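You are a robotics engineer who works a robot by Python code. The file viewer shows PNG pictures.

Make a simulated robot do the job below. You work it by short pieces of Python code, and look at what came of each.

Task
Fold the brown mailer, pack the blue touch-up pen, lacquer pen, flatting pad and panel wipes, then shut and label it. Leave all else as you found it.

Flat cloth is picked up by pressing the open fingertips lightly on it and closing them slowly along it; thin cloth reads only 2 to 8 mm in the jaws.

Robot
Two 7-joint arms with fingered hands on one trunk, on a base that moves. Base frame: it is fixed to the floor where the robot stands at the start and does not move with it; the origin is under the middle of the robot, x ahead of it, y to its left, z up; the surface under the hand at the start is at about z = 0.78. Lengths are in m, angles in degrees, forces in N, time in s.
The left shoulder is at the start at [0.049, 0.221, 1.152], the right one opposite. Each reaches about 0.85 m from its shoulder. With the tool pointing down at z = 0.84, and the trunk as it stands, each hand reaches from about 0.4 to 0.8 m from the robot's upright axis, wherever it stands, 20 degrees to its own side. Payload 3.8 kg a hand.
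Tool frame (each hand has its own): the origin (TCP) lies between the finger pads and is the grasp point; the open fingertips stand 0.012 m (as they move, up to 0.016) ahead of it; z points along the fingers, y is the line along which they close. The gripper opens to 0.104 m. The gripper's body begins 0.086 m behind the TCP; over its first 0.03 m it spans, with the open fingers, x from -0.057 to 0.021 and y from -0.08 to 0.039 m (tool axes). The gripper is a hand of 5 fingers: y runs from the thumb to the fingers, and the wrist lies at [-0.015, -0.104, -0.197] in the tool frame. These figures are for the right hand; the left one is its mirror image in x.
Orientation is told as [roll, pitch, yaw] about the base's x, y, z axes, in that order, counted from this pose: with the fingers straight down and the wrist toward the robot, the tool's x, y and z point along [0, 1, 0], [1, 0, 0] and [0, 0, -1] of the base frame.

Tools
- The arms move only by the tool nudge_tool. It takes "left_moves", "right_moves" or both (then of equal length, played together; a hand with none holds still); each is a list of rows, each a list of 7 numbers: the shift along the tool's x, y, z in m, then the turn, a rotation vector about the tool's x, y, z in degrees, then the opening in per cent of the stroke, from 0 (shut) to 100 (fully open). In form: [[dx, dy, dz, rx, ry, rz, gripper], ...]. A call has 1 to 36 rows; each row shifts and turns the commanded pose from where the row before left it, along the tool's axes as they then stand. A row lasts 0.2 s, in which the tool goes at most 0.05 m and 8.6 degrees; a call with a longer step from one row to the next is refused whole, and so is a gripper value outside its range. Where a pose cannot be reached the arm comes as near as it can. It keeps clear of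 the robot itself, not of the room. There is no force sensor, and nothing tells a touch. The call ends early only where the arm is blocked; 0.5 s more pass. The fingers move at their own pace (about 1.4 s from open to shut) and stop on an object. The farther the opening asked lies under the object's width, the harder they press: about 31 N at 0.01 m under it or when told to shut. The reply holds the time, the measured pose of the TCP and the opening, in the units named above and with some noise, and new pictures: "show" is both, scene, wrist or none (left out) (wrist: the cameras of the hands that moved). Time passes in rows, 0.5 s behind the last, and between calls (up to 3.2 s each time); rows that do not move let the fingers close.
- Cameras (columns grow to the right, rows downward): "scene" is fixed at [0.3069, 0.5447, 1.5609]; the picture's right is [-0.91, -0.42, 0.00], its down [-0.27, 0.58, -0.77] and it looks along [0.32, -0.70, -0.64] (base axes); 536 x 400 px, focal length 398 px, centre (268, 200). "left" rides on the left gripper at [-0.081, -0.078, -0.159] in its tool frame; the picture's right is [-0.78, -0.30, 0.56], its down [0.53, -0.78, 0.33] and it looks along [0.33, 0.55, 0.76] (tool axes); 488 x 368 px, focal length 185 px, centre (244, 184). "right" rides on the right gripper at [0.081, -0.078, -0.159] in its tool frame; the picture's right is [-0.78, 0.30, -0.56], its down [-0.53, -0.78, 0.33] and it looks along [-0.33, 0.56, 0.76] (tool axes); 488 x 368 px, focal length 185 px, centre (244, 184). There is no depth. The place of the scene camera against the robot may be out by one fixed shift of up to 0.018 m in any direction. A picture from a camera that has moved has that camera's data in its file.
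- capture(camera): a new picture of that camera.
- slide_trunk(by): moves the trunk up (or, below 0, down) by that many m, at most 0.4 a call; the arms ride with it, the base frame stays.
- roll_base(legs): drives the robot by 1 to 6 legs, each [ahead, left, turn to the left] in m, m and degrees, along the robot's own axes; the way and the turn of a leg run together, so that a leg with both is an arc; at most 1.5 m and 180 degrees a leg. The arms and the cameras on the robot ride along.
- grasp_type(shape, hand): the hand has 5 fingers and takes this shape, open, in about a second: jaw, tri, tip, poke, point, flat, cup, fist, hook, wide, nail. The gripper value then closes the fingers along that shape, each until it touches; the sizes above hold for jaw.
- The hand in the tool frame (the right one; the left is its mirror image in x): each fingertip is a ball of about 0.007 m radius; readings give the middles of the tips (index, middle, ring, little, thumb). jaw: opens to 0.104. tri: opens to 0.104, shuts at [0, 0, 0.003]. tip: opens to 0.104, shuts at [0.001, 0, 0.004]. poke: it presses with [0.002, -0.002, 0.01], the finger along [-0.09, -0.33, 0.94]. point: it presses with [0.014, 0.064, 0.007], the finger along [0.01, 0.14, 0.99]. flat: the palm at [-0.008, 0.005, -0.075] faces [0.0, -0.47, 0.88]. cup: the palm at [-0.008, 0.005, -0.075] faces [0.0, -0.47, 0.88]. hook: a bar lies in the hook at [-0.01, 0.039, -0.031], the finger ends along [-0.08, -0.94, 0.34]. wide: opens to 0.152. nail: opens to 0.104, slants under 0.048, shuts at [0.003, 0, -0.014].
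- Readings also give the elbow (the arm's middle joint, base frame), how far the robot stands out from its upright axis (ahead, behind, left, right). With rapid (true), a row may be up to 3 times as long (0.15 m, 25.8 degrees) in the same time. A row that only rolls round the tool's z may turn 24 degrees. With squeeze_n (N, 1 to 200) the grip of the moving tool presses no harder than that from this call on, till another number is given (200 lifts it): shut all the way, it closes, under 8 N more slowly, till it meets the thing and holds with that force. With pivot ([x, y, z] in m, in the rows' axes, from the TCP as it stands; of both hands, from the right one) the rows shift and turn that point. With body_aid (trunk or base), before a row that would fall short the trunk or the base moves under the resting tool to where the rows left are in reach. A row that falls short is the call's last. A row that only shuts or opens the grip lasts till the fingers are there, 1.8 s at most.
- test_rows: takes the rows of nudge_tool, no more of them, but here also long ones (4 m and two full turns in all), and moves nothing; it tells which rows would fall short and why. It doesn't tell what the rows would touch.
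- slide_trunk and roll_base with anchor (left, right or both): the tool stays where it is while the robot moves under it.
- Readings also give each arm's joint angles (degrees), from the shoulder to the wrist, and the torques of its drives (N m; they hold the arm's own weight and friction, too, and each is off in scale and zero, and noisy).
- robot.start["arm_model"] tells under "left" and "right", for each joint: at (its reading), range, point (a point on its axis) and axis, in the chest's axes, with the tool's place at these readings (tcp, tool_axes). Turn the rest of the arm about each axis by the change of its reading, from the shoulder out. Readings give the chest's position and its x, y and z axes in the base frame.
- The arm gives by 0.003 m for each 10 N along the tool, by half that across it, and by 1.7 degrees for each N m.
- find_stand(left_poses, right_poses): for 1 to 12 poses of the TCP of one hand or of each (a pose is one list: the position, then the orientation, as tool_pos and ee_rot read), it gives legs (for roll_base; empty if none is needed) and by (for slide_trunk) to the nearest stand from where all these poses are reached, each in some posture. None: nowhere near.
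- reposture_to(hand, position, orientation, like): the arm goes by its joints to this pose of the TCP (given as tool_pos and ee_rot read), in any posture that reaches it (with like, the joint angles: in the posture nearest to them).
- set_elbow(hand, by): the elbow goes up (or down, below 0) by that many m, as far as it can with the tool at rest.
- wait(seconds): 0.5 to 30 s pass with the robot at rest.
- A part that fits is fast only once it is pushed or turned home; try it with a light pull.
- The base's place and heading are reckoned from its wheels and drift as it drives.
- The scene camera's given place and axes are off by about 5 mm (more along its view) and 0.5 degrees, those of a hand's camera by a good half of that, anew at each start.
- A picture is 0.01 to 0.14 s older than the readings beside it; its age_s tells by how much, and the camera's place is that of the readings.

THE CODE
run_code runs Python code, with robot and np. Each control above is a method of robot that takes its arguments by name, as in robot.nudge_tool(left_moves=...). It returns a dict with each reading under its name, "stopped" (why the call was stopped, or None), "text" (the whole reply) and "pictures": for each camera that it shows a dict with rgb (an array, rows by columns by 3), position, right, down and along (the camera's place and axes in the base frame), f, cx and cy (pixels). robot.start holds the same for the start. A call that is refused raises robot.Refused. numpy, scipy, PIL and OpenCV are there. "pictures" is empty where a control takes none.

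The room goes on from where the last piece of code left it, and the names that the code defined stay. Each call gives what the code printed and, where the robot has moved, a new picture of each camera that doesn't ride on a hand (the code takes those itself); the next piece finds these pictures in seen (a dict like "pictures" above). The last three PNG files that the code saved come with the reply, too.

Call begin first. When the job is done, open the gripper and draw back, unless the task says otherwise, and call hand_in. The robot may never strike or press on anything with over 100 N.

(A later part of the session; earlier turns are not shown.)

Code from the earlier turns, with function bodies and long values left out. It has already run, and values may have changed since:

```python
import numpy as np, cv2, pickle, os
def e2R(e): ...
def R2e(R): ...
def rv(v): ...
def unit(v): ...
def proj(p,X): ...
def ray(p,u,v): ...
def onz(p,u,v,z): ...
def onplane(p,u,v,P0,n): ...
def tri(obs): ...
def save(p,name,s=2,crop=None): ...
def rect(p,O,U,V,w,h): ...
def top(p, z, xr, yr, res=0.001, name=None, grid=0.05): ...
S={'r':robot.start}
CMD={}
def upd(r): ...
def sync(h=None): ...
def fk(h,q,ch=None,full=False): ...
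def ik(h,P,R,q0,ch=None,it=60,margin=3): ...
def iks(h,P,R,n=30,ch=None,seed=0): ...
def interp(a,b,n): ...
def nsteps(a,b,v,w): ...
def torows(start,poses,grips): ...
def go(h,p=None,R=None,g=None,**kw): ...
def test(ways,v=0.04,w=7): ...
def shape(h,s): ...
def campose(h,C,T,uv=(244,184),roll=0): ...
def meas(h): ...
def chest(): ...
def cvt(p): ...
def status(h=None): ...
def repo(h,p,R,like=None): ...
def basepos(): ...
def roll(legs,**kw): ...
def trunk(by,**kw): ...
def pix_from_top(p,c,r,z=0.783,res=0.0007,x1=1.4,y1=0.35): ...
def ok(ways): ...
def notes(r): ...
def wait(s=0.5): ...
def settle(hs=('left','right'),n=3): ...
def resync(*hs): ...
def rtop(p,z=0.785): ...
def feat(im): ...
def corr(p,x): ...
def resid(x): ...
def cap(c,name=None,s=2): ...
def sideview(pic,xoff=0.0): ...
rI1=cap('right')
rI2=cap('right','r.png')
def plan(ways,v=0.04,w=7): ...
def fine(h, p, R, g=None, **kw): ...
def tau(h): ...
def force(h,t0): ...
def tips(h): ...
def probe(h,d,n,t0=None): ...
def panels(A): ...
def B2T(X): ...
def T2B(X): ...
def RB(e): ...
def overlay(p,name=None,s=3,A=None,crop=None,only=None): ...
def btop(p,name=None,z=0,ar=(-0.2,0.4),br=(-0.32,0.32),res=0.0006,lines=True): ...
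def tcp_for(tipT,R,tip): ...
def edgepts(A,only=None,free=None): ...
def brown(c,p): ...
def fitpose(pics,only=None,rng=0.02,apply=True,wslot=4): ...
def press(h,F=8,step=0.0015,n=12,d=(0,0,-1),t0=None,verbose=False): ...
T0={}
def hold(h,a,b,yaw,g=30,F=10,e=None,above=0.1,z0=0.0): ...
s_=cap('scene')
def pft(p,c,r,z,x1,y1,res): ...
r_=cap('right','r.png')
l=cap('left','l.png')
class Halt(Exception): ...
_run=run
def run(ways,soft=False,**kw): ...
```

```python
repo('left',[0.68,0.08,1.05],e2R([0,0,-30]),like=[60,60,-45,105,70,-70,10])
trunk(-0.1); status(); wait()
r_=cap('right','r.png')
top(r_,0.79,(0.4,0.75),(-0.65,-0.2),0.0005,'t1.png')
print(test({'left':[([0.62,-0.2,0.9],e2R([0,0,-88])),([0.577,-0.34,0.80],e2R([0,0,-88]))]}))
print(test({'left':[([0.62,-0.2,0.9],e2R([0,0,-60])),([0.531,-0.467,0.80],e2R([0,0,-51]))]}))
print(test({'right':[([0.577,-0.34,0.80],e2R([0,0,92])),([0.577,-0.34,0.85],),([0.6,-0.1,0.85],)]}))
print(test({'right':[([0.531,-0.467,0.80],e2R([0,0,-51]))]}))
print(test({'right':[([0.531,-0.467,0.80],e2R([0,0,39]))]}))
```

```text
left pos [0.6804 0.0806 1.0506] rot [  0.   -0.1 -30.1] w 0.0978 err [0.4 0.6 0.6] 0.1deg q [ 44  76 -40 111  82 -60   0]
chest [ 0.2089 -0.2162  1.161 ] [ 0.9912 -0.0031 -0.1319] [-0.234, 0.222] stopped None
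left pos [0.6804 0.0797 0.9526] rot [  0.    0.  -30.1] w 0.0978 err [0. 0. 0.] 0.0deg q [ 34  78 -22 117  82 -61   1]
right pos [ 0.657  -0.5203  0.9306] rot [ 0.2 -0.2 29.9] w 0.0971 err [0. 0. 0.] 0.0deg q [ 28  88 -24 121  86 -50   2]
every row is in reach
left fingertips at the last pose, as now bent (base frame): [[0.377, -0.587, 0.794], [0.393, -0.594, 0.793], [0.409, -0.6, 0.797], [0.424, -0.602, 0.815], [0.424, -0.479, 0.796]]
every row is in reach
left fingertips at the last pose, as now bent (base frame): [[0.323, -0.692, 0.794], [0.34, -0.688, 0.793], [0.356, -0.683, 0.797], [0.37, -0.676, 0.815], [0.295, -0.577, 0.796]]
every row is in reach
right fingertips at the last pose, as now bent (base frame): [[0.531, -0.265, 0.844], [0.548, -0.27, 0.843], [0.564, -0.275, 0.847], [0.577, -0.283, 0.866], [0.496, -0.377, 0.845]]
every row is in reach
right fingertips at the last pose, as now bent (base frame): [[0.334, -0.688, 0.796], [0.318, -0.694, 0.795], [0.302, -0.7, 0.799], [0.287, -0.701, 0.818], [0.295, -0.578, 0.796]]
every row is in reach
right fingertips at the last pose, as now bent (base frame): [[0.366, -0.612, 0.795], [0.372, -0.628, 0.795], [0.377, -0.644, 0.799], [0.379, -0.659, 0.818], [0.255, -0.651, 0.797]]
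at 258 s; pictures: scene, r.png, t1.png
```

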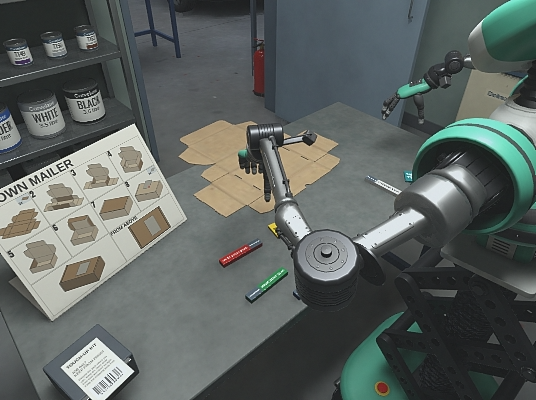

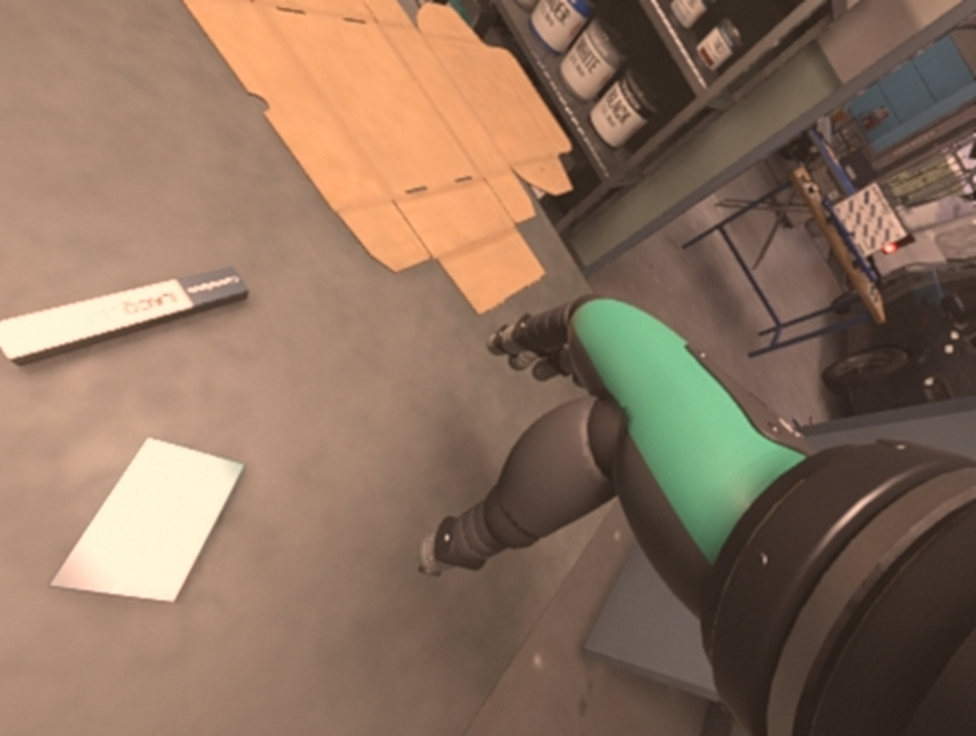

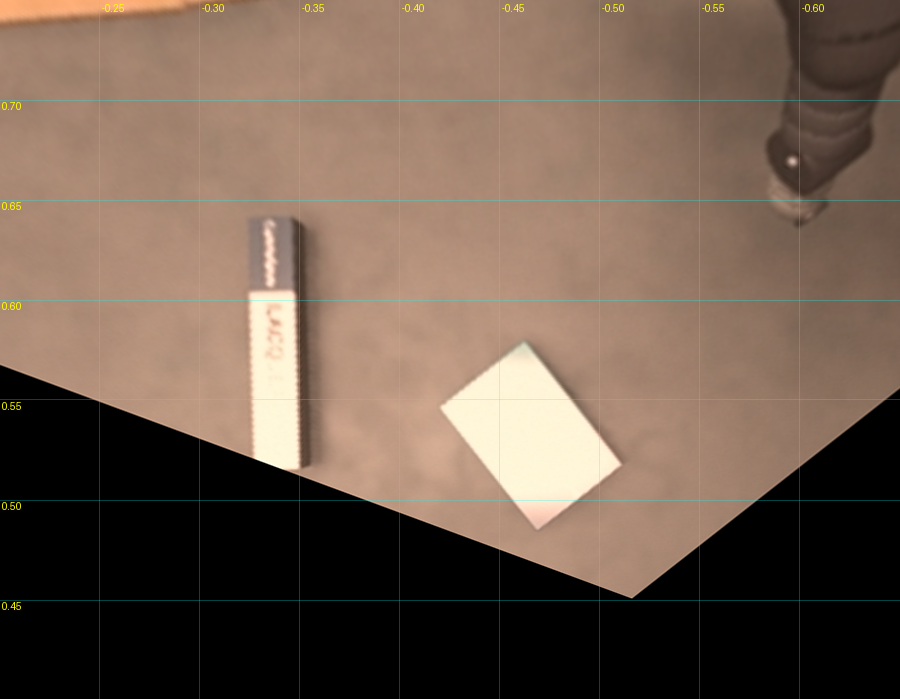

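```python
go('right',[0.66,-0.68,0.98],e2R([0,0,10]))
R=e2R([0,0,-88.3])
run({'left':[([0.64,-0.15,0.9],e2R([0,0,-70]),55),([0.573,-0.339,0.86],R,55)]})
wait(); l=cap('left'); top(l,0.793,(0.45,0.7),(-0.55,-0.25),0.0004,'t1.png')
fine('left',[0.573,-0.339,0.81],R)
l=cap('left','l.png')
```

```text
right pos [ 0.6581 -0.6792  0.9782] rot [-0.1  0.   9.9] w 0.0971 err [-1.9  0.8 -1.8] 0.1deg q [ 33 108 -34 107 107 -41  -5]
left pos [ 0.5729 -0.3395  0.8553] rot [ -0.1   0.1 -87.8] w 0.0567 err [-0.1 -0.5 -4.7] 0.5deg q [ 53  15 -62 105  60 -74 -16]
left at [ 0.5728 -0.3373  0.8089] [  0.2  -0.3 -88.7] err [-0.2  1.7 -1.1] q [ 49  17 -64 102  58 -69 -21]
at 269 s; pictures: scene, t1.png, l.png
```

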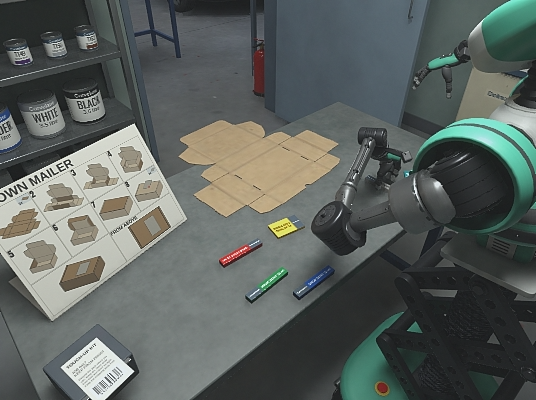

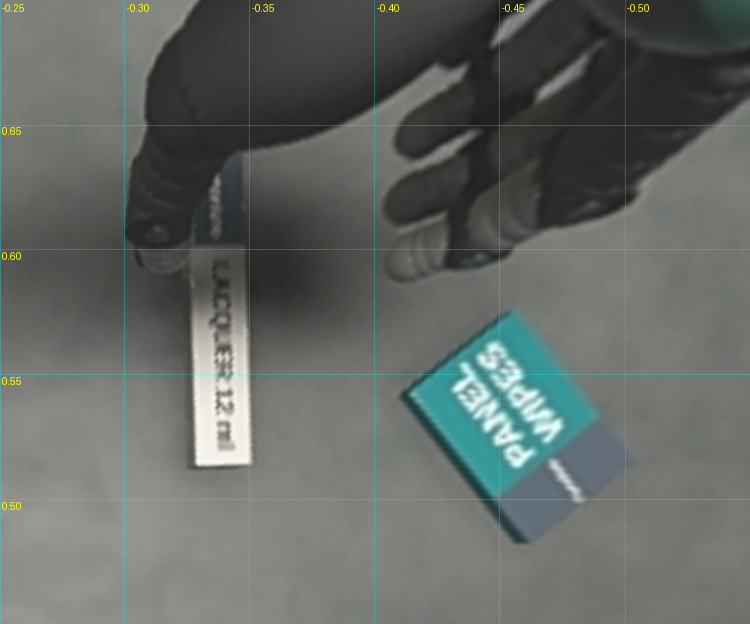

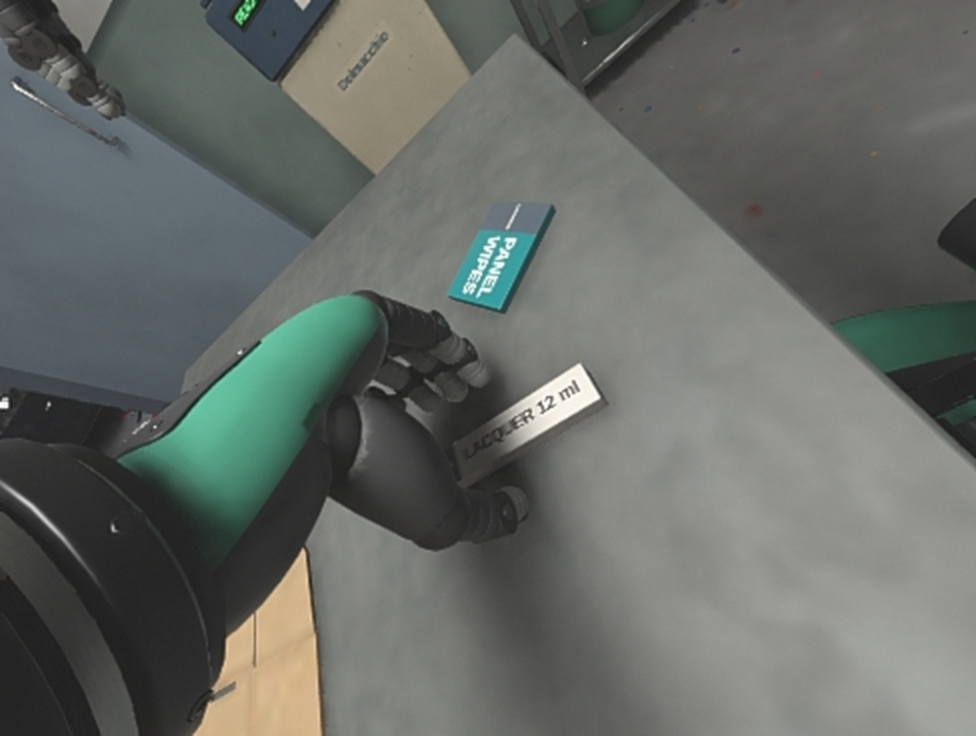

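```python
go('left',[0.573,-0.3385,0.799],quiet=True)
press('left',1.5,0.0015,8,verbose=True)
go('left',CMD['left'][0]+[0,0,0.002],quiet=True)
go('left',None,None,0,squeeze_n=10); print(S['r']['left_fingertips'])
go('left',CMD['left'][0]+[0,0,0.04],v=0.01)
l=cap('left','l.png')
```

```text
[ 0.573  -0.3385  0.7975] [-0.1  0.3  0.6]
[ 0.573  -0.3385  0.796 ] [0.2 0.1 0.1]
[ 0.573  -0.3385  0.7945] [ 0.  -0.2 -0.2]
[ 0.573  -0.3385  0.793 ] [0.  0.  0.2]
[ 0.573  -0.3385  0.7915] [-0.1  0.5  0. ]
[ 0.573  -0.3385  0.79  ] [ 0.6 -0.6 -2.5]
left pressed cmd [ 0.573  -0.3385  0.79  ] meas [ 0.5719 -0.3395  0.7919] F [ 0.6 -0.6 -2.5] steps 6
left pos [ 0.5719 -0.3389  0.7927] rot [  0.2  -0.3 -88.7] w 0.0165 err [-1.1 -0.4  0.7] 0.0deg q [ 48  16 -65 100  57 -67 -22]
[[-0.005, 0.0142, 0.004], [0.0108, 0.0131, 0.0027], [0.0281, 0.0113, 0.0015], [0.0423, 0.01, -0.0124], [-0.0009, -0.0177, 0.0034]]
left pos [ 0.5716 -0.3387  0.8317] rot [ -0.1   0.  -88.7] w 0.0155 err [-1.4 -0.2 -0.3] 0.4deg q [ 50  16 -63 104  59 -72 -19]
at 280 s; pictures: scene, l.png
```

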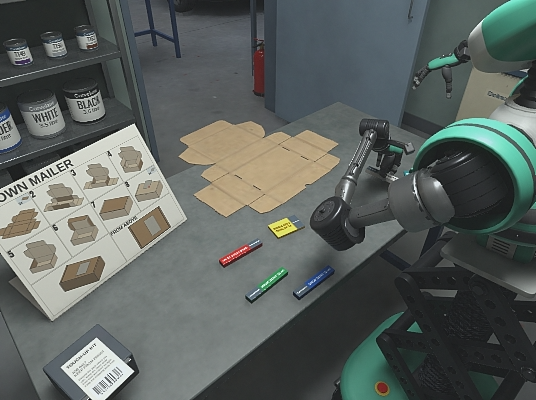

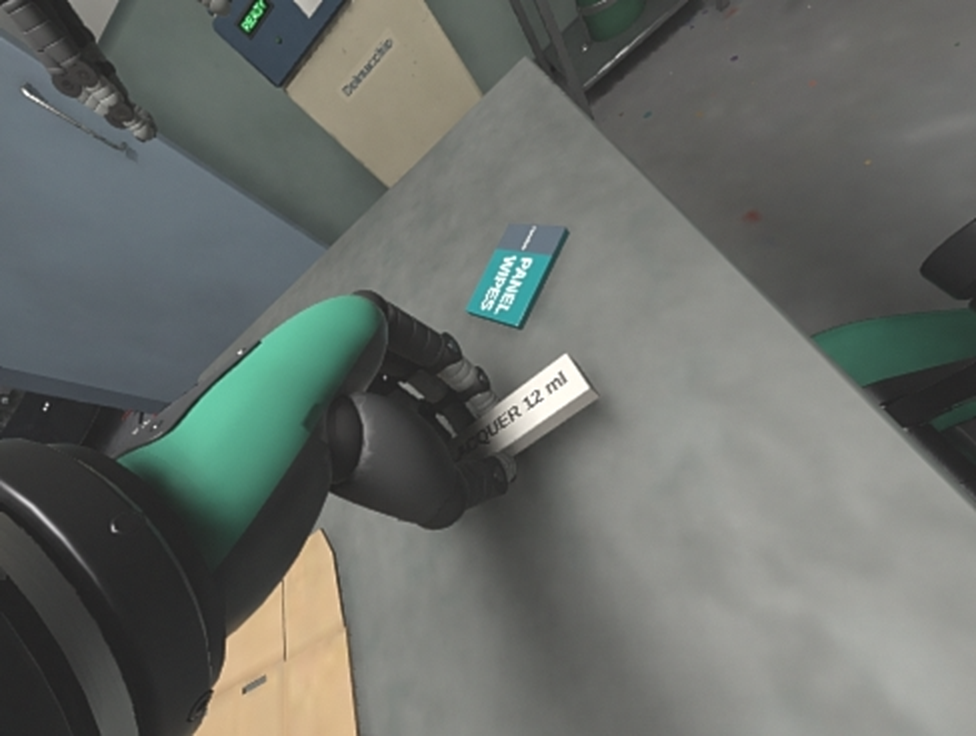

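```python
run({'left':[([0.65,-0.15,0.87],e2R([0,0,-55])),([0.74,0.17,0.85],e2R([0,0,0]))]},v=0.03)
fine('left',[0.74,0.17,0.802],e2R([0,0,0]))
go('left',[0.74,0.17,0.797],quiet=True); press('left',1.5,0.0015,6)
go('left',None,None,45); go('left',CMD['left'][0]+[0,0,0.08],v=0.02)
l=cap('left'); top(l,0.793,(0.55,0.9),(-0.1,0.35),0.0005,'t1.png')
R=e2R([0,0,-51.5])
run({'left':[([0.65,-0.15,0.88],e2R([0,0,-50]),75),([0.529,-0.467,0.86],R,75)]})
wait(); l=cap('left'); top(l,0.786,(0.4,0.7),(-0.6,-0.3),0.0004,'t2.png');
```

```text
left pos [0.7406 0.1695 0.8513] rot [ 0.4  0.2 -0. ] w 0.0158 err [ 0.6 -0.5  1.3] 0.4deg q [ 29  68 -26 101  55 -57  24]
left at [0.7393 0.1717 0.8021] [-0.1  0.2 -0.1] err [-0.7  1.7  0.1] q [ 27  65 -30  97  52 -51  24]
left pressed cmd [0.74  0.17  0.794] meas [0.7415 0.1695 0.7935] F [ 1.5  0.4 -1.9] steps 2
left pos [0.7414 0.1697 0.7935] rot [-0.   0.2 -0.1] w 0.0448 err [ 1.4 -0.3 -0.5] 0.1deg q [ 27  64 -30  96  51 -50  24]
left pos [0.7406 0.1711 0.8739] rot [ 0.   0.1 -0.1] w 0.0447 err [ 0.6  1.1 -0.1] 0.1deg q [ 31  70 -26 102  58 -58  24]
left pos [ 0.5302 -0.4666  0.8621] rot [ -0.1  -0.4 -51.1] w 0.08 err [1.2 0.4 2.1] 0.6deg q [ 56  -6 -77  98  25 -80  39]
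at 300 s; pictures: scene, t1.png, t2.png
```

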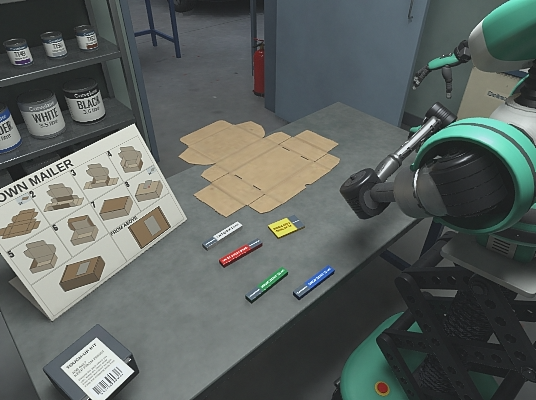

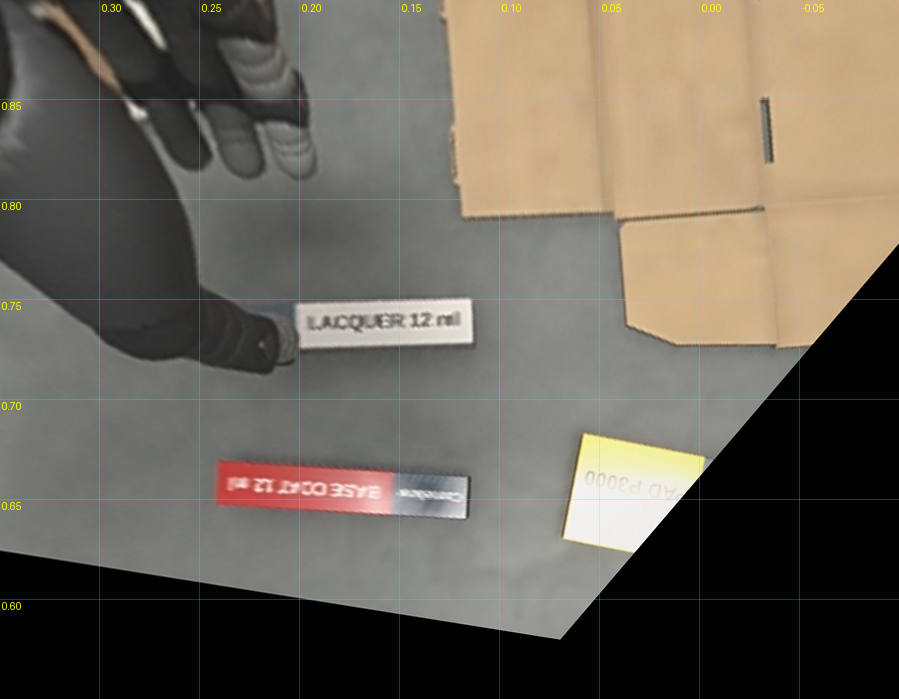

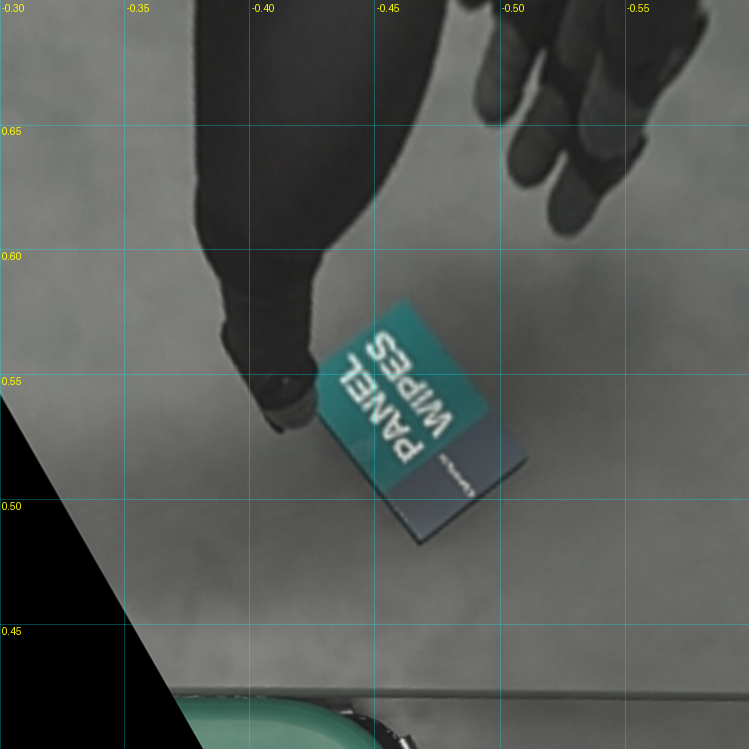

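```python
fine('left',[0.5305,-0.4665,0.803],R)
go('left',[0.5305,-0.4665,0.796],quiet=True)
press('left',2.5,0.0015,8,verbose=True)
go('left',None,None,0,squeeze_n=8); print(S['r']['left_fingertips'])
go('left',CMD['left'][0]+[0,0,0.016],v=0.004)
l=cap('left','l.png')
```

```text
left at [ 0.5315 -0.4654  0.8036] [  0.4   0.1 -51.7] err [1.  1.1 0.6] q [ 59  -4 -87  93  26 -70  45]
[ 0.5305 -0.4665  0.7945] [-0.1 -0.3 -0.1]
[ 0.5305 -0.4665  0.793 ] [-0.  -1.1 -2.5]
[ 0.5305 -0.4665  0.7915] [-0.3 -1.2 -4.7]
left pressed cmd [ 0.5305 -0.4665  0.7915] meas [ 0.5299 -0.4694  0.791 ] F [-0.3 -1.2 -4.7] steps 3
left pos [ 0.5297 -0.4698  0.7911] rot [  0.1  -0.3 -51.7] w 0.0617 err [-0.8 -3.3 -0.4] 0.5deg q [ 58  -4 -88  91  25 -68  45]
[[-0.0058, 0.038, 0.004], [0.0114, 0.0359, 0.004], [0.0266, 0.0337, 0.001], [0.0425, 0.0348, -0.0103], [0.0, -0.039, 0.003]]
left pos [ 0.5303 -0.4672  0.8058] rot [  0.3   0.1 -51.7] w 0.0398 err [-0.2 -0.7 -1.7] 0.1deg q [ 59  -5 -86  93  26 -70  45]
at 310 s; pictures: scene, l.png
```

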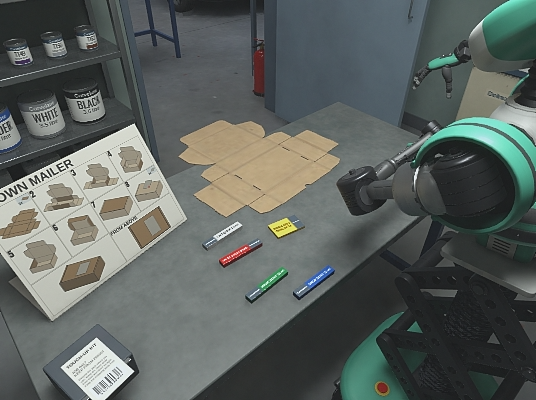

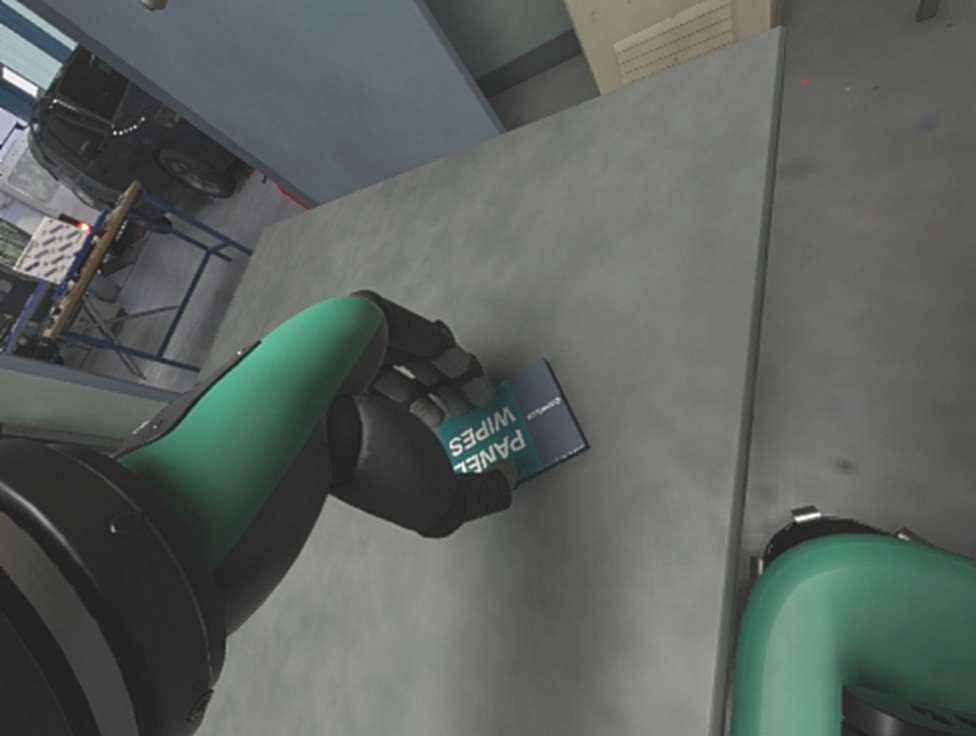

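```python
def width(h): return S['r'][h+'_gripper_width']
def grip(h,g,n=4,**kw):
    w0=None
    for i in range(n):
        go(h,None,None,g,quiet=True,**kw); w1=width(h)
        if w0 is not None and abs(w1-w0)<0.0012: break
        w0=w1
    print(h,'width',w1,np.round(np.array(S['r'][h+'_fingertips'])[[0,1,4]].ravel()*1000,1))
grip('left',66,squeeze_n=12)
l=cap('left'); top(l,0.786,(0.4,0.7),(-0.6,-0.3),0.0004,'t2.png');
go('left',[0.5305,-0.4665,0.797],quiet=True)
press('left',1.5,0.001,8,verbose=True)
grip('left',0,squeeze_n=12)
go('left',CMD['left'][0]+[0,0,0.012],v=0.004)
l=cap('left','l.png')
```

```text
left width 0.0693 [ -6.7  40.6   3.5  11.3  40.6   3.9   0.  -43.    2.6]
[ 0.5305 -0.4665  0.796 ] [ 0.4 -0.5 -0.7]
[ 0.5305 -0.4665  0.795 ] [ 0.3 -0.9 -0.8]
[ 0.5305 -0.4665  0.794 ] [ 0.  -0.3 -0.4]
[ 0.5305 -0.4665  0.793 ] [ 0.1 -0.6 -2.5]
left pressed cmd [ 0.5305 -0.4665  0.793 ] meas [ 0.5296 -0.4693  0.7919] F [ 0.1 -0.6 -2.5] steps 4
left width 0.0484 [ -5.9  29.6   3.9  11.4  29.3   4.5   0.3 -33.6   3. ]
left pos [ 0.531  -0.4683  0.8012] rot [  0.3   0.1 -51.7] w 0.0477 err [ 0.5 -1.8 -3.8] 0.1deg q [ 59  -4 -87  92  26 -70  45]
at 321 s; pictures: scene, t2.png, l.png
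```

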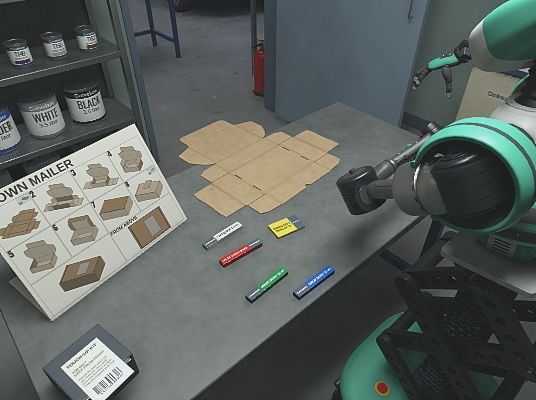

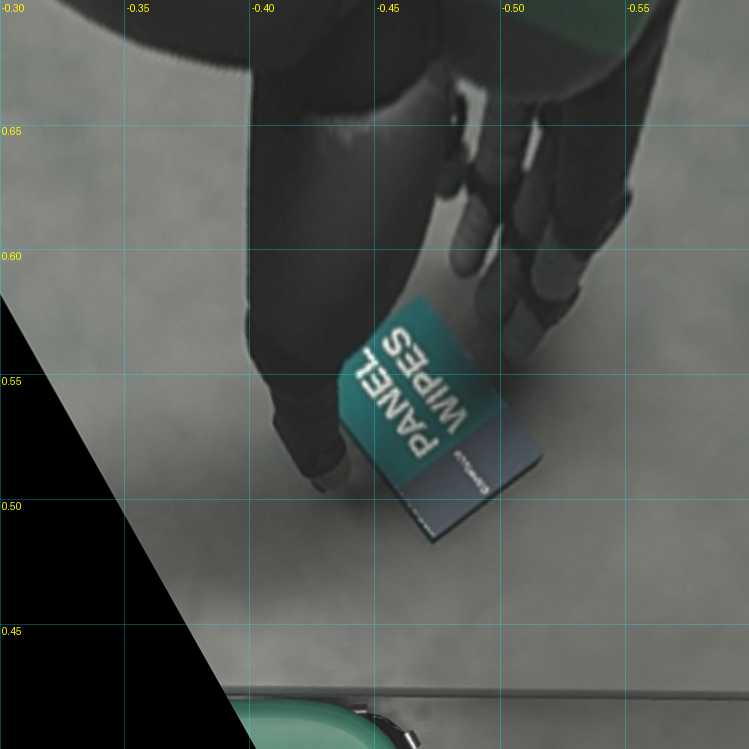

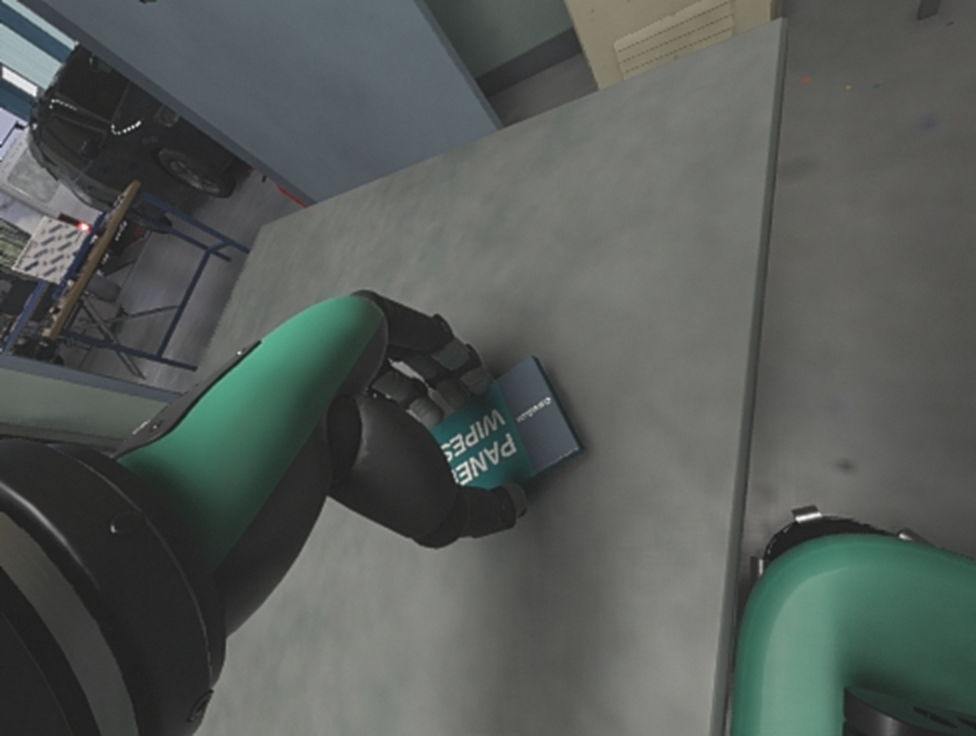

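```python
go('left',[0.55,-0.35,0.808],R,v=0.015); l=cap('left','l.png')
assert width('left')>0.044
go('left',[0.555,-0.01,0.808],e2R([0,0,-75]),v=0.02)
wait(); sync('left'); go('left',[0.555,-0.01,0.797],v=0.01); press('left',1.5,0.0015,6)
grip('left',68); go('left',CMD['left'][0]+[0,0,0.08],v=0.02)
l=cap('left'); top(l,0.787,(0.4,0.75),(-0.15,0.3),0.0005,'t1.png');
```

```text
left pos [ 0.5499 -0.3518  0.8054] rot [ -0.3  -0.1 -51.7] w 0.0002 err [-0.1 -1.8 -2.6] 0.4deg q [ 59  18 -84 113  30 -68  42]
Traceback (most recent call last):
  File "code45", line 3, in <module>
    assert width('left')>0.044
           ^^^^^^^^^^^^^^^^^^^
AssertionError
at 326 s; pictures: scene, l.png
```

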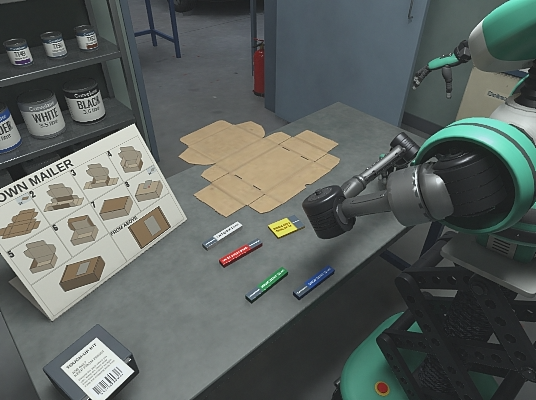

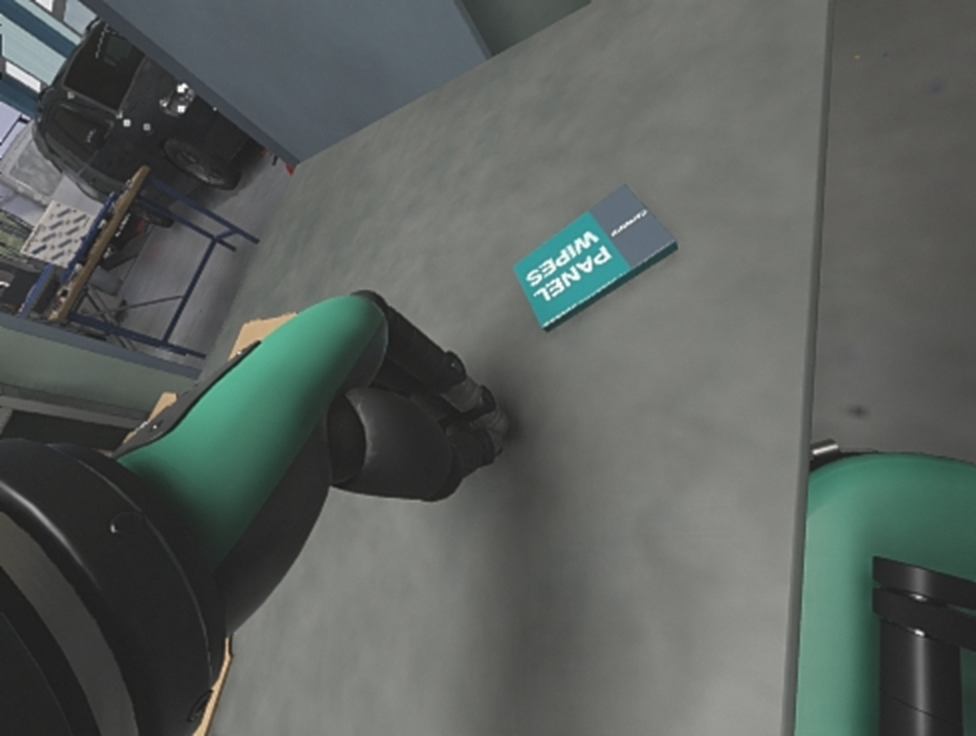

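```python
go('left',[0.55,-0.40,0.86],R,66); wait()
l=cap('left'); top(l,0.7865,(0.4,0.7),(-0.6,-0.3),0.0004,'t2.png');
```

```text
left pos [ 0.5499 -0.4018  0.8564] rot [ -0.2   0.  -51.7] w 0.0668 err [-0.1 -1.8 -3.6] 0.3deg q [ 64   8 -81 108  34 -74  43]
at 329 s; pictures: scene, t2.png
```

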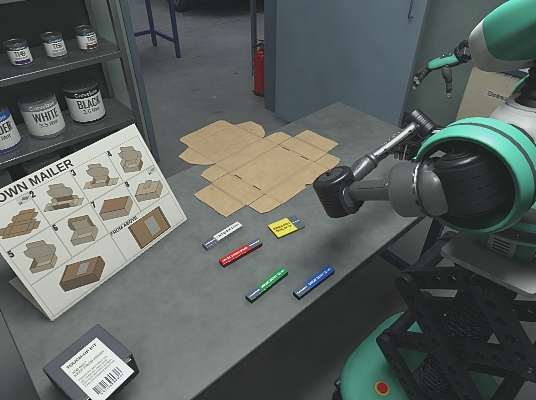

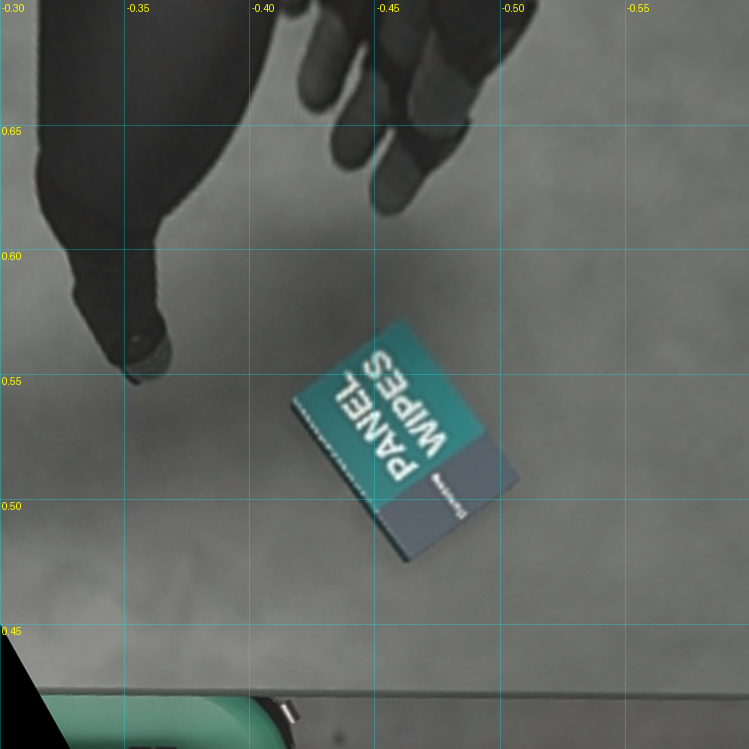

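```python
R=e2R([0,-1.5,-53.7]); c=np.array([0.524,-0.4625,0])-0.002*R[:,0]+0.001*R[:,1]; c[2]=0
fine('left',c+[0,0,0.803],R,64)
go('left',c+[0,0,0.795],quiet=True)
press('left',5,0.001,10); print(tips('left')[:,2])
grip('left',0,squeeze_n=15); print(tips('left')[:,2],force('left',T0['left']))
press('left',6,0.001,3,t0=T0['left']); print(tips('left')[:,2],width('left'))
go('left',np.r_[CMD['left'][0][:2],0.798],v=0.004)
for i in range(4):
    wait(1); print(width('left'))
l=cap('left'); save(l,'l.png',5,(170,130,330,300));
```

```text
left at [ 0.5232 -0.4652  0.8029] [  0.2  -1.8 -54. ] err [ 0.3 -0.7 -0.1] q [ 60  -3 -88  95  26 -68  46]
left pressed cmd [ 0.523  -0.4645  0.789 ] meas [ 0.5215 -0.4647  0.7911] F [-1.3  0.9 -5.3] steps 6
[0.788  0.7882 0.7916 0.8043 0.7869]
left width 0.0461 [ -5.9  25.4   4.2  10.8  25.7   3.3  -0.4 -39.3   3. ]
[0.7895 0.7905 0.7935 0.8061 0.7889] [ 0.6995 -1.6936 -5.6244]
left pressed cmd [ 0.523  -0.4645  0.788 ] meas [ 0.5221 -0.465   0.793 ] F [ 0.  -1.2 -7.3] steps 1
[0.7895 0.7905 0.7935 0.8061 0.789 ] 0.0458
left pos [ 0.5226 -0.467   0.7983] rot [  0.2  -1.7 -54. ] w 0.0403 err [-0.4 -2.5  0.3] 0.1deg q [ 59  -3 -89  95  25 -67  45]
0.0404
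0.0404
0.0404
0.0396
at 348 s; pictures: scene, l.png
```

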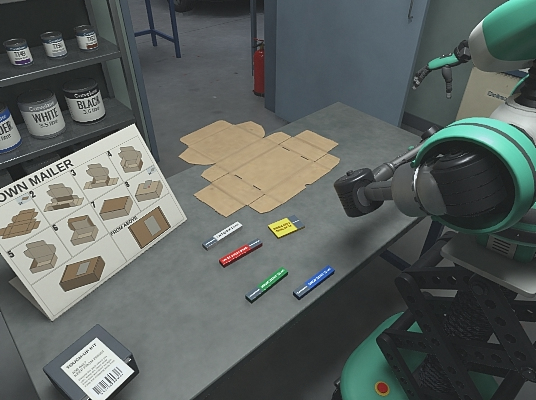

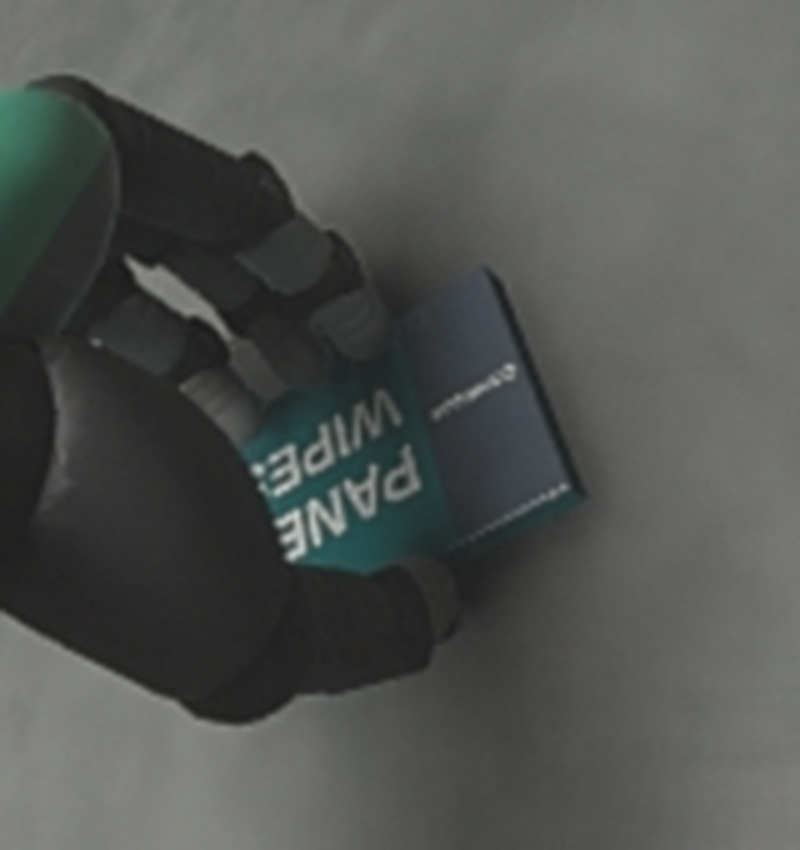

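```python
go('left',np.r_[CMD['left'][0][:2],0.795],v=0.004,quiet=True)
grip('left',66); go('left',[0.55,-0.41,0.85]); wait()
l=cap('left'); top(l,0.7865,(0.4,0.7),(-0.6,-0.3),0.0004,'t2.png');
```

```text
left width 0.0691 [ -5.8  42.7   3.4  10.9  41.1   3.4   0.8 -42.1   2.9]
left pos [ 0.5494 -0.4107  0.8486] rot [  0.2  -1.8 -54.1] w 0.069 err [-0.6 -0.7 -1.4] 0.1deg q [ 63   8 -82 107  33 -72  41]
at 354 s; pictures: scene, t2.png
```

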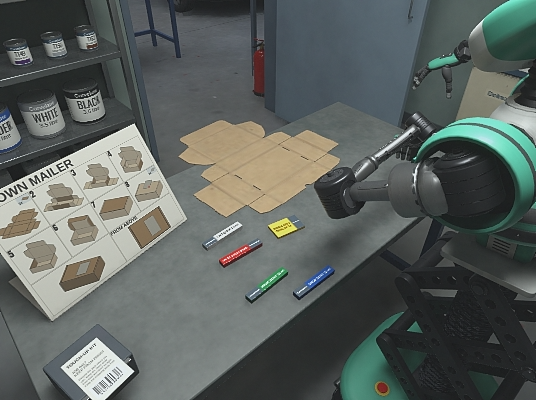

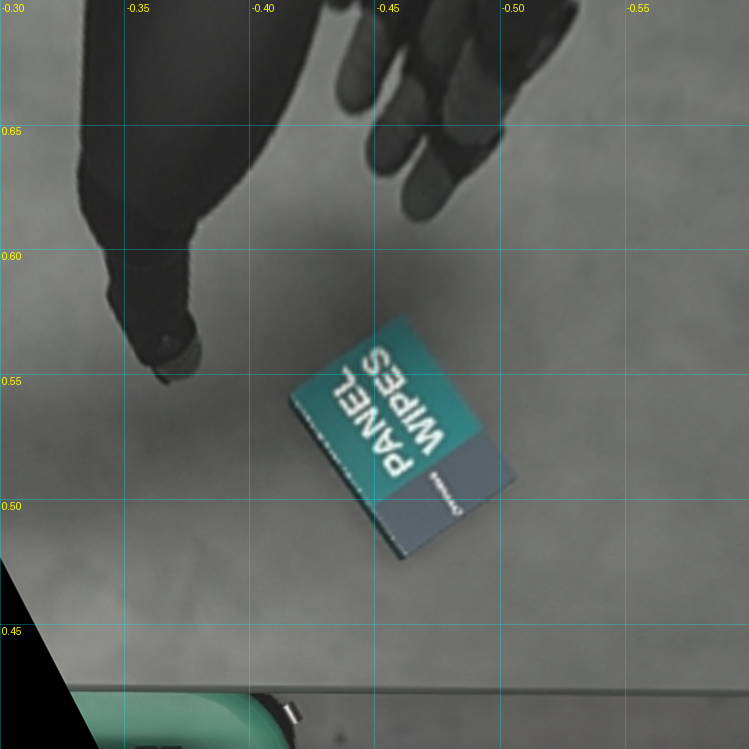

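```python
R=e2R([0,-1,-54.5]); c=np.array([0.525,-0.4615,0])-0.002*R[:,0]; c[2]=0
fine('left',c+[0,0,0.803],R,60)
go('left',c+[0,0,0.795],quiet=True)
press('left',3,0.001,10); print(tips('left')[:,2])
for i in range(4):
    go('left',None,None,0,squeeze_n=5,quiet=True); print(width('left'),np.round(np.array(S['r']['left_fingertips'])[[0,1,4]].ravel()*1000,1),tips('left')[[0,1,4],2],np.round(force('left',T0['left']),1))
go('left',np.r_[CMD['left'][0][:2],0.799],v=0.004)
for i in range(4):
    wait(1.5); print(width('left'))
l=cap('left'); save(l,'l.png',5,(170,130,330,300));
```

```text
left at [ 0.5222 -0.4629  0.8041] [ -0.   -0.8 -54.8] err [-1.2 -0.2  1.1] q [ 60  -2 -88  95  28 -68  44]
left pressed cmd [ 0.5234 -0.4627  0.79  ] meas [ 0.5246 -0.4632  0.7921] F [-0.5  0.7 -4.2] steps 5
[0.7885 0.7888 0.7927 0.8044 0.7881]
0.0528 [ -6.1  30.6   3.7  11.   31.9   3.7   0.  -37.1   3.1] [0.7881 0.7881 0.7878] [ 1.1 -0.7 -4.7]
0.0485 [ -5.8  29.1   3.7  10.5  28.8   3.9   0.  -37.1   3.1] [0.7881 0.7879 0.7878] [ 0.5 -0.3 -4.6]
0.0484 [ -5.8  29.1   3.7  10.5  28.8   3.9   0.  -37.1   3.1] [0.7882 0.788  0.7879] [ 0.7 -0.7 -4.7]
0.0484 [ -5.8  29.1   3.7  10.5  28.8   3.9   0.  -37.1   3.1] [0.7882 0.788  0.7879] [ 0.7 -0.9 -4.8]
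left pos [ 0.5253 -0.463   0.7984] rot [ -0.1  -0.8 -54.8] w 0.0479 err [ 1.9 -0.4 -0.6] 0.1deg q [ 60  -2 -88  94  27 -67  44]
0.0484
0.0481
0.047
0.0477
at 372 s; pictures: scene, l.png
```

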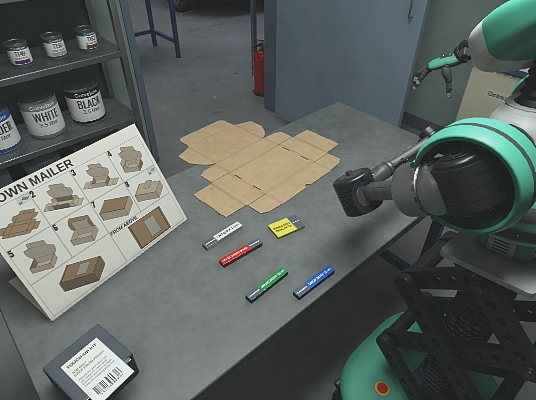

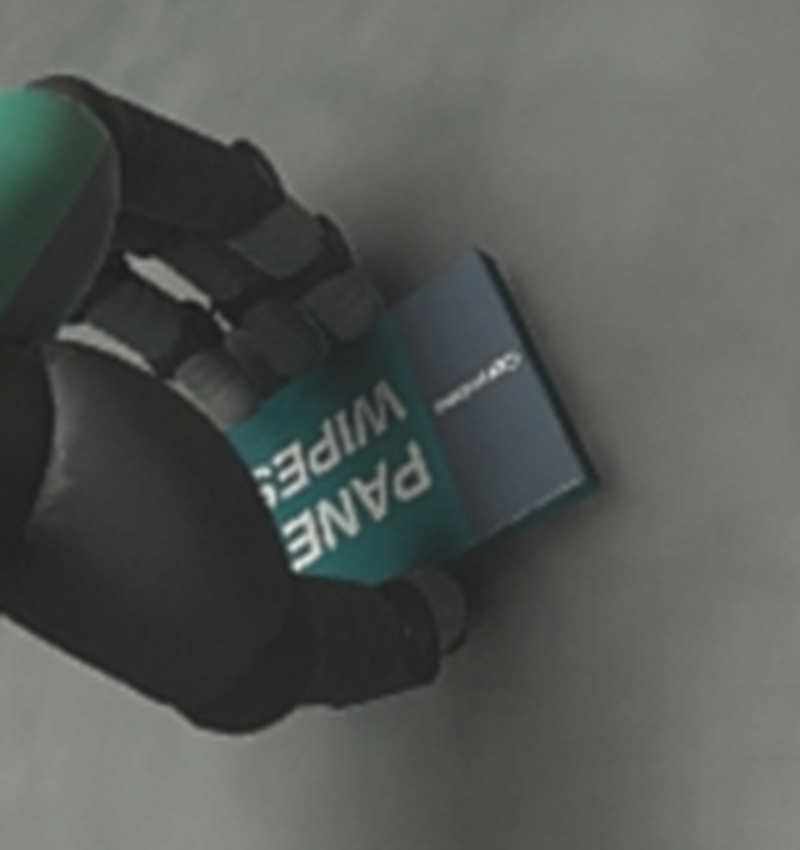

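```python
go('left',[0.55,-0.35,0.805],R,v=0.015); l=cap('left'); save(l,'l.png',5,(170,130,330,300));
assert width('left')>0.044
go('left',[0.555,-0.01,0.805],e2R([0,-1,-75]),v=0.02)
assert width('left')>0.044
wait(); sync('left'); go('left',[0.555,-0.01,0.797],v=0.01); press('left',1.5,0.0015,6)
grip('left',68); go('left',CMD['left'][0]+[0,0,0.08],v=0.02)
l=cap('left'); top(l,0.787,(0.4,0.75),(-0.15,0.3),0.0005,'t1.png');
```

```text
left pos [ 0.5514 -0.3497  0.804 ] rot [ -0.2  -0.9 -54.4] w 0.0477 err [ 1.4  0.3 -1. ] 0.2deg q [ 61  20 -86 112  32 -64  40]
left pos [ 0.5568 -0.0103  0.8031] rot [  0.   -1.2 -74.6] w 0.0274 err [ 1.8 -0.3 -1.9] 0.4deg q [ 63  83 -84 123 100 -39 -49]
Traceback (most recent call last):
  File "code50", line 5, in <module>
    assert width('left')>0.044
           ^^^^^^^^^^^^^^^^^^^
AssertionError
at 381 s; pictures: scene, l.png
```

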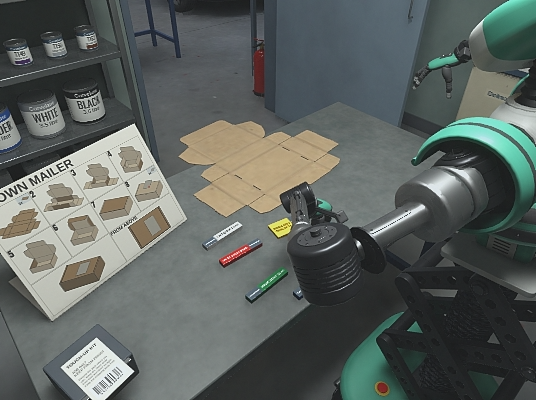

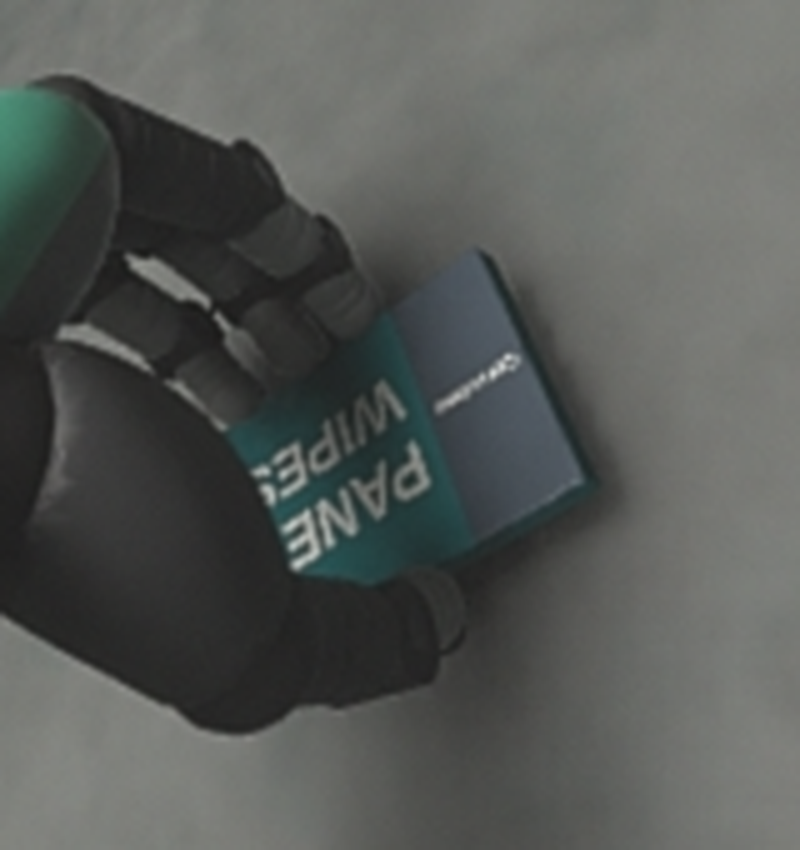

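```python
go('left',[0.62,0.05,0.92],e2R([0,0,-50]),70); wait()
l=cap('left','l.png'); top(l,0.787,(0.4,0.75),(-0.3,0.3),0.0005,'t1.png');
```

```text
left pos [0.6208 0.0502 0.9162] rot [ -0.5  -0.3 -49.8] w 0.0726 err [ 0.8  0.2 -3.8] 0.6deg q [ 72  90 -72 123  99 -48 -22]
at 385 s; pictures: scene, l.png, t1.png
```

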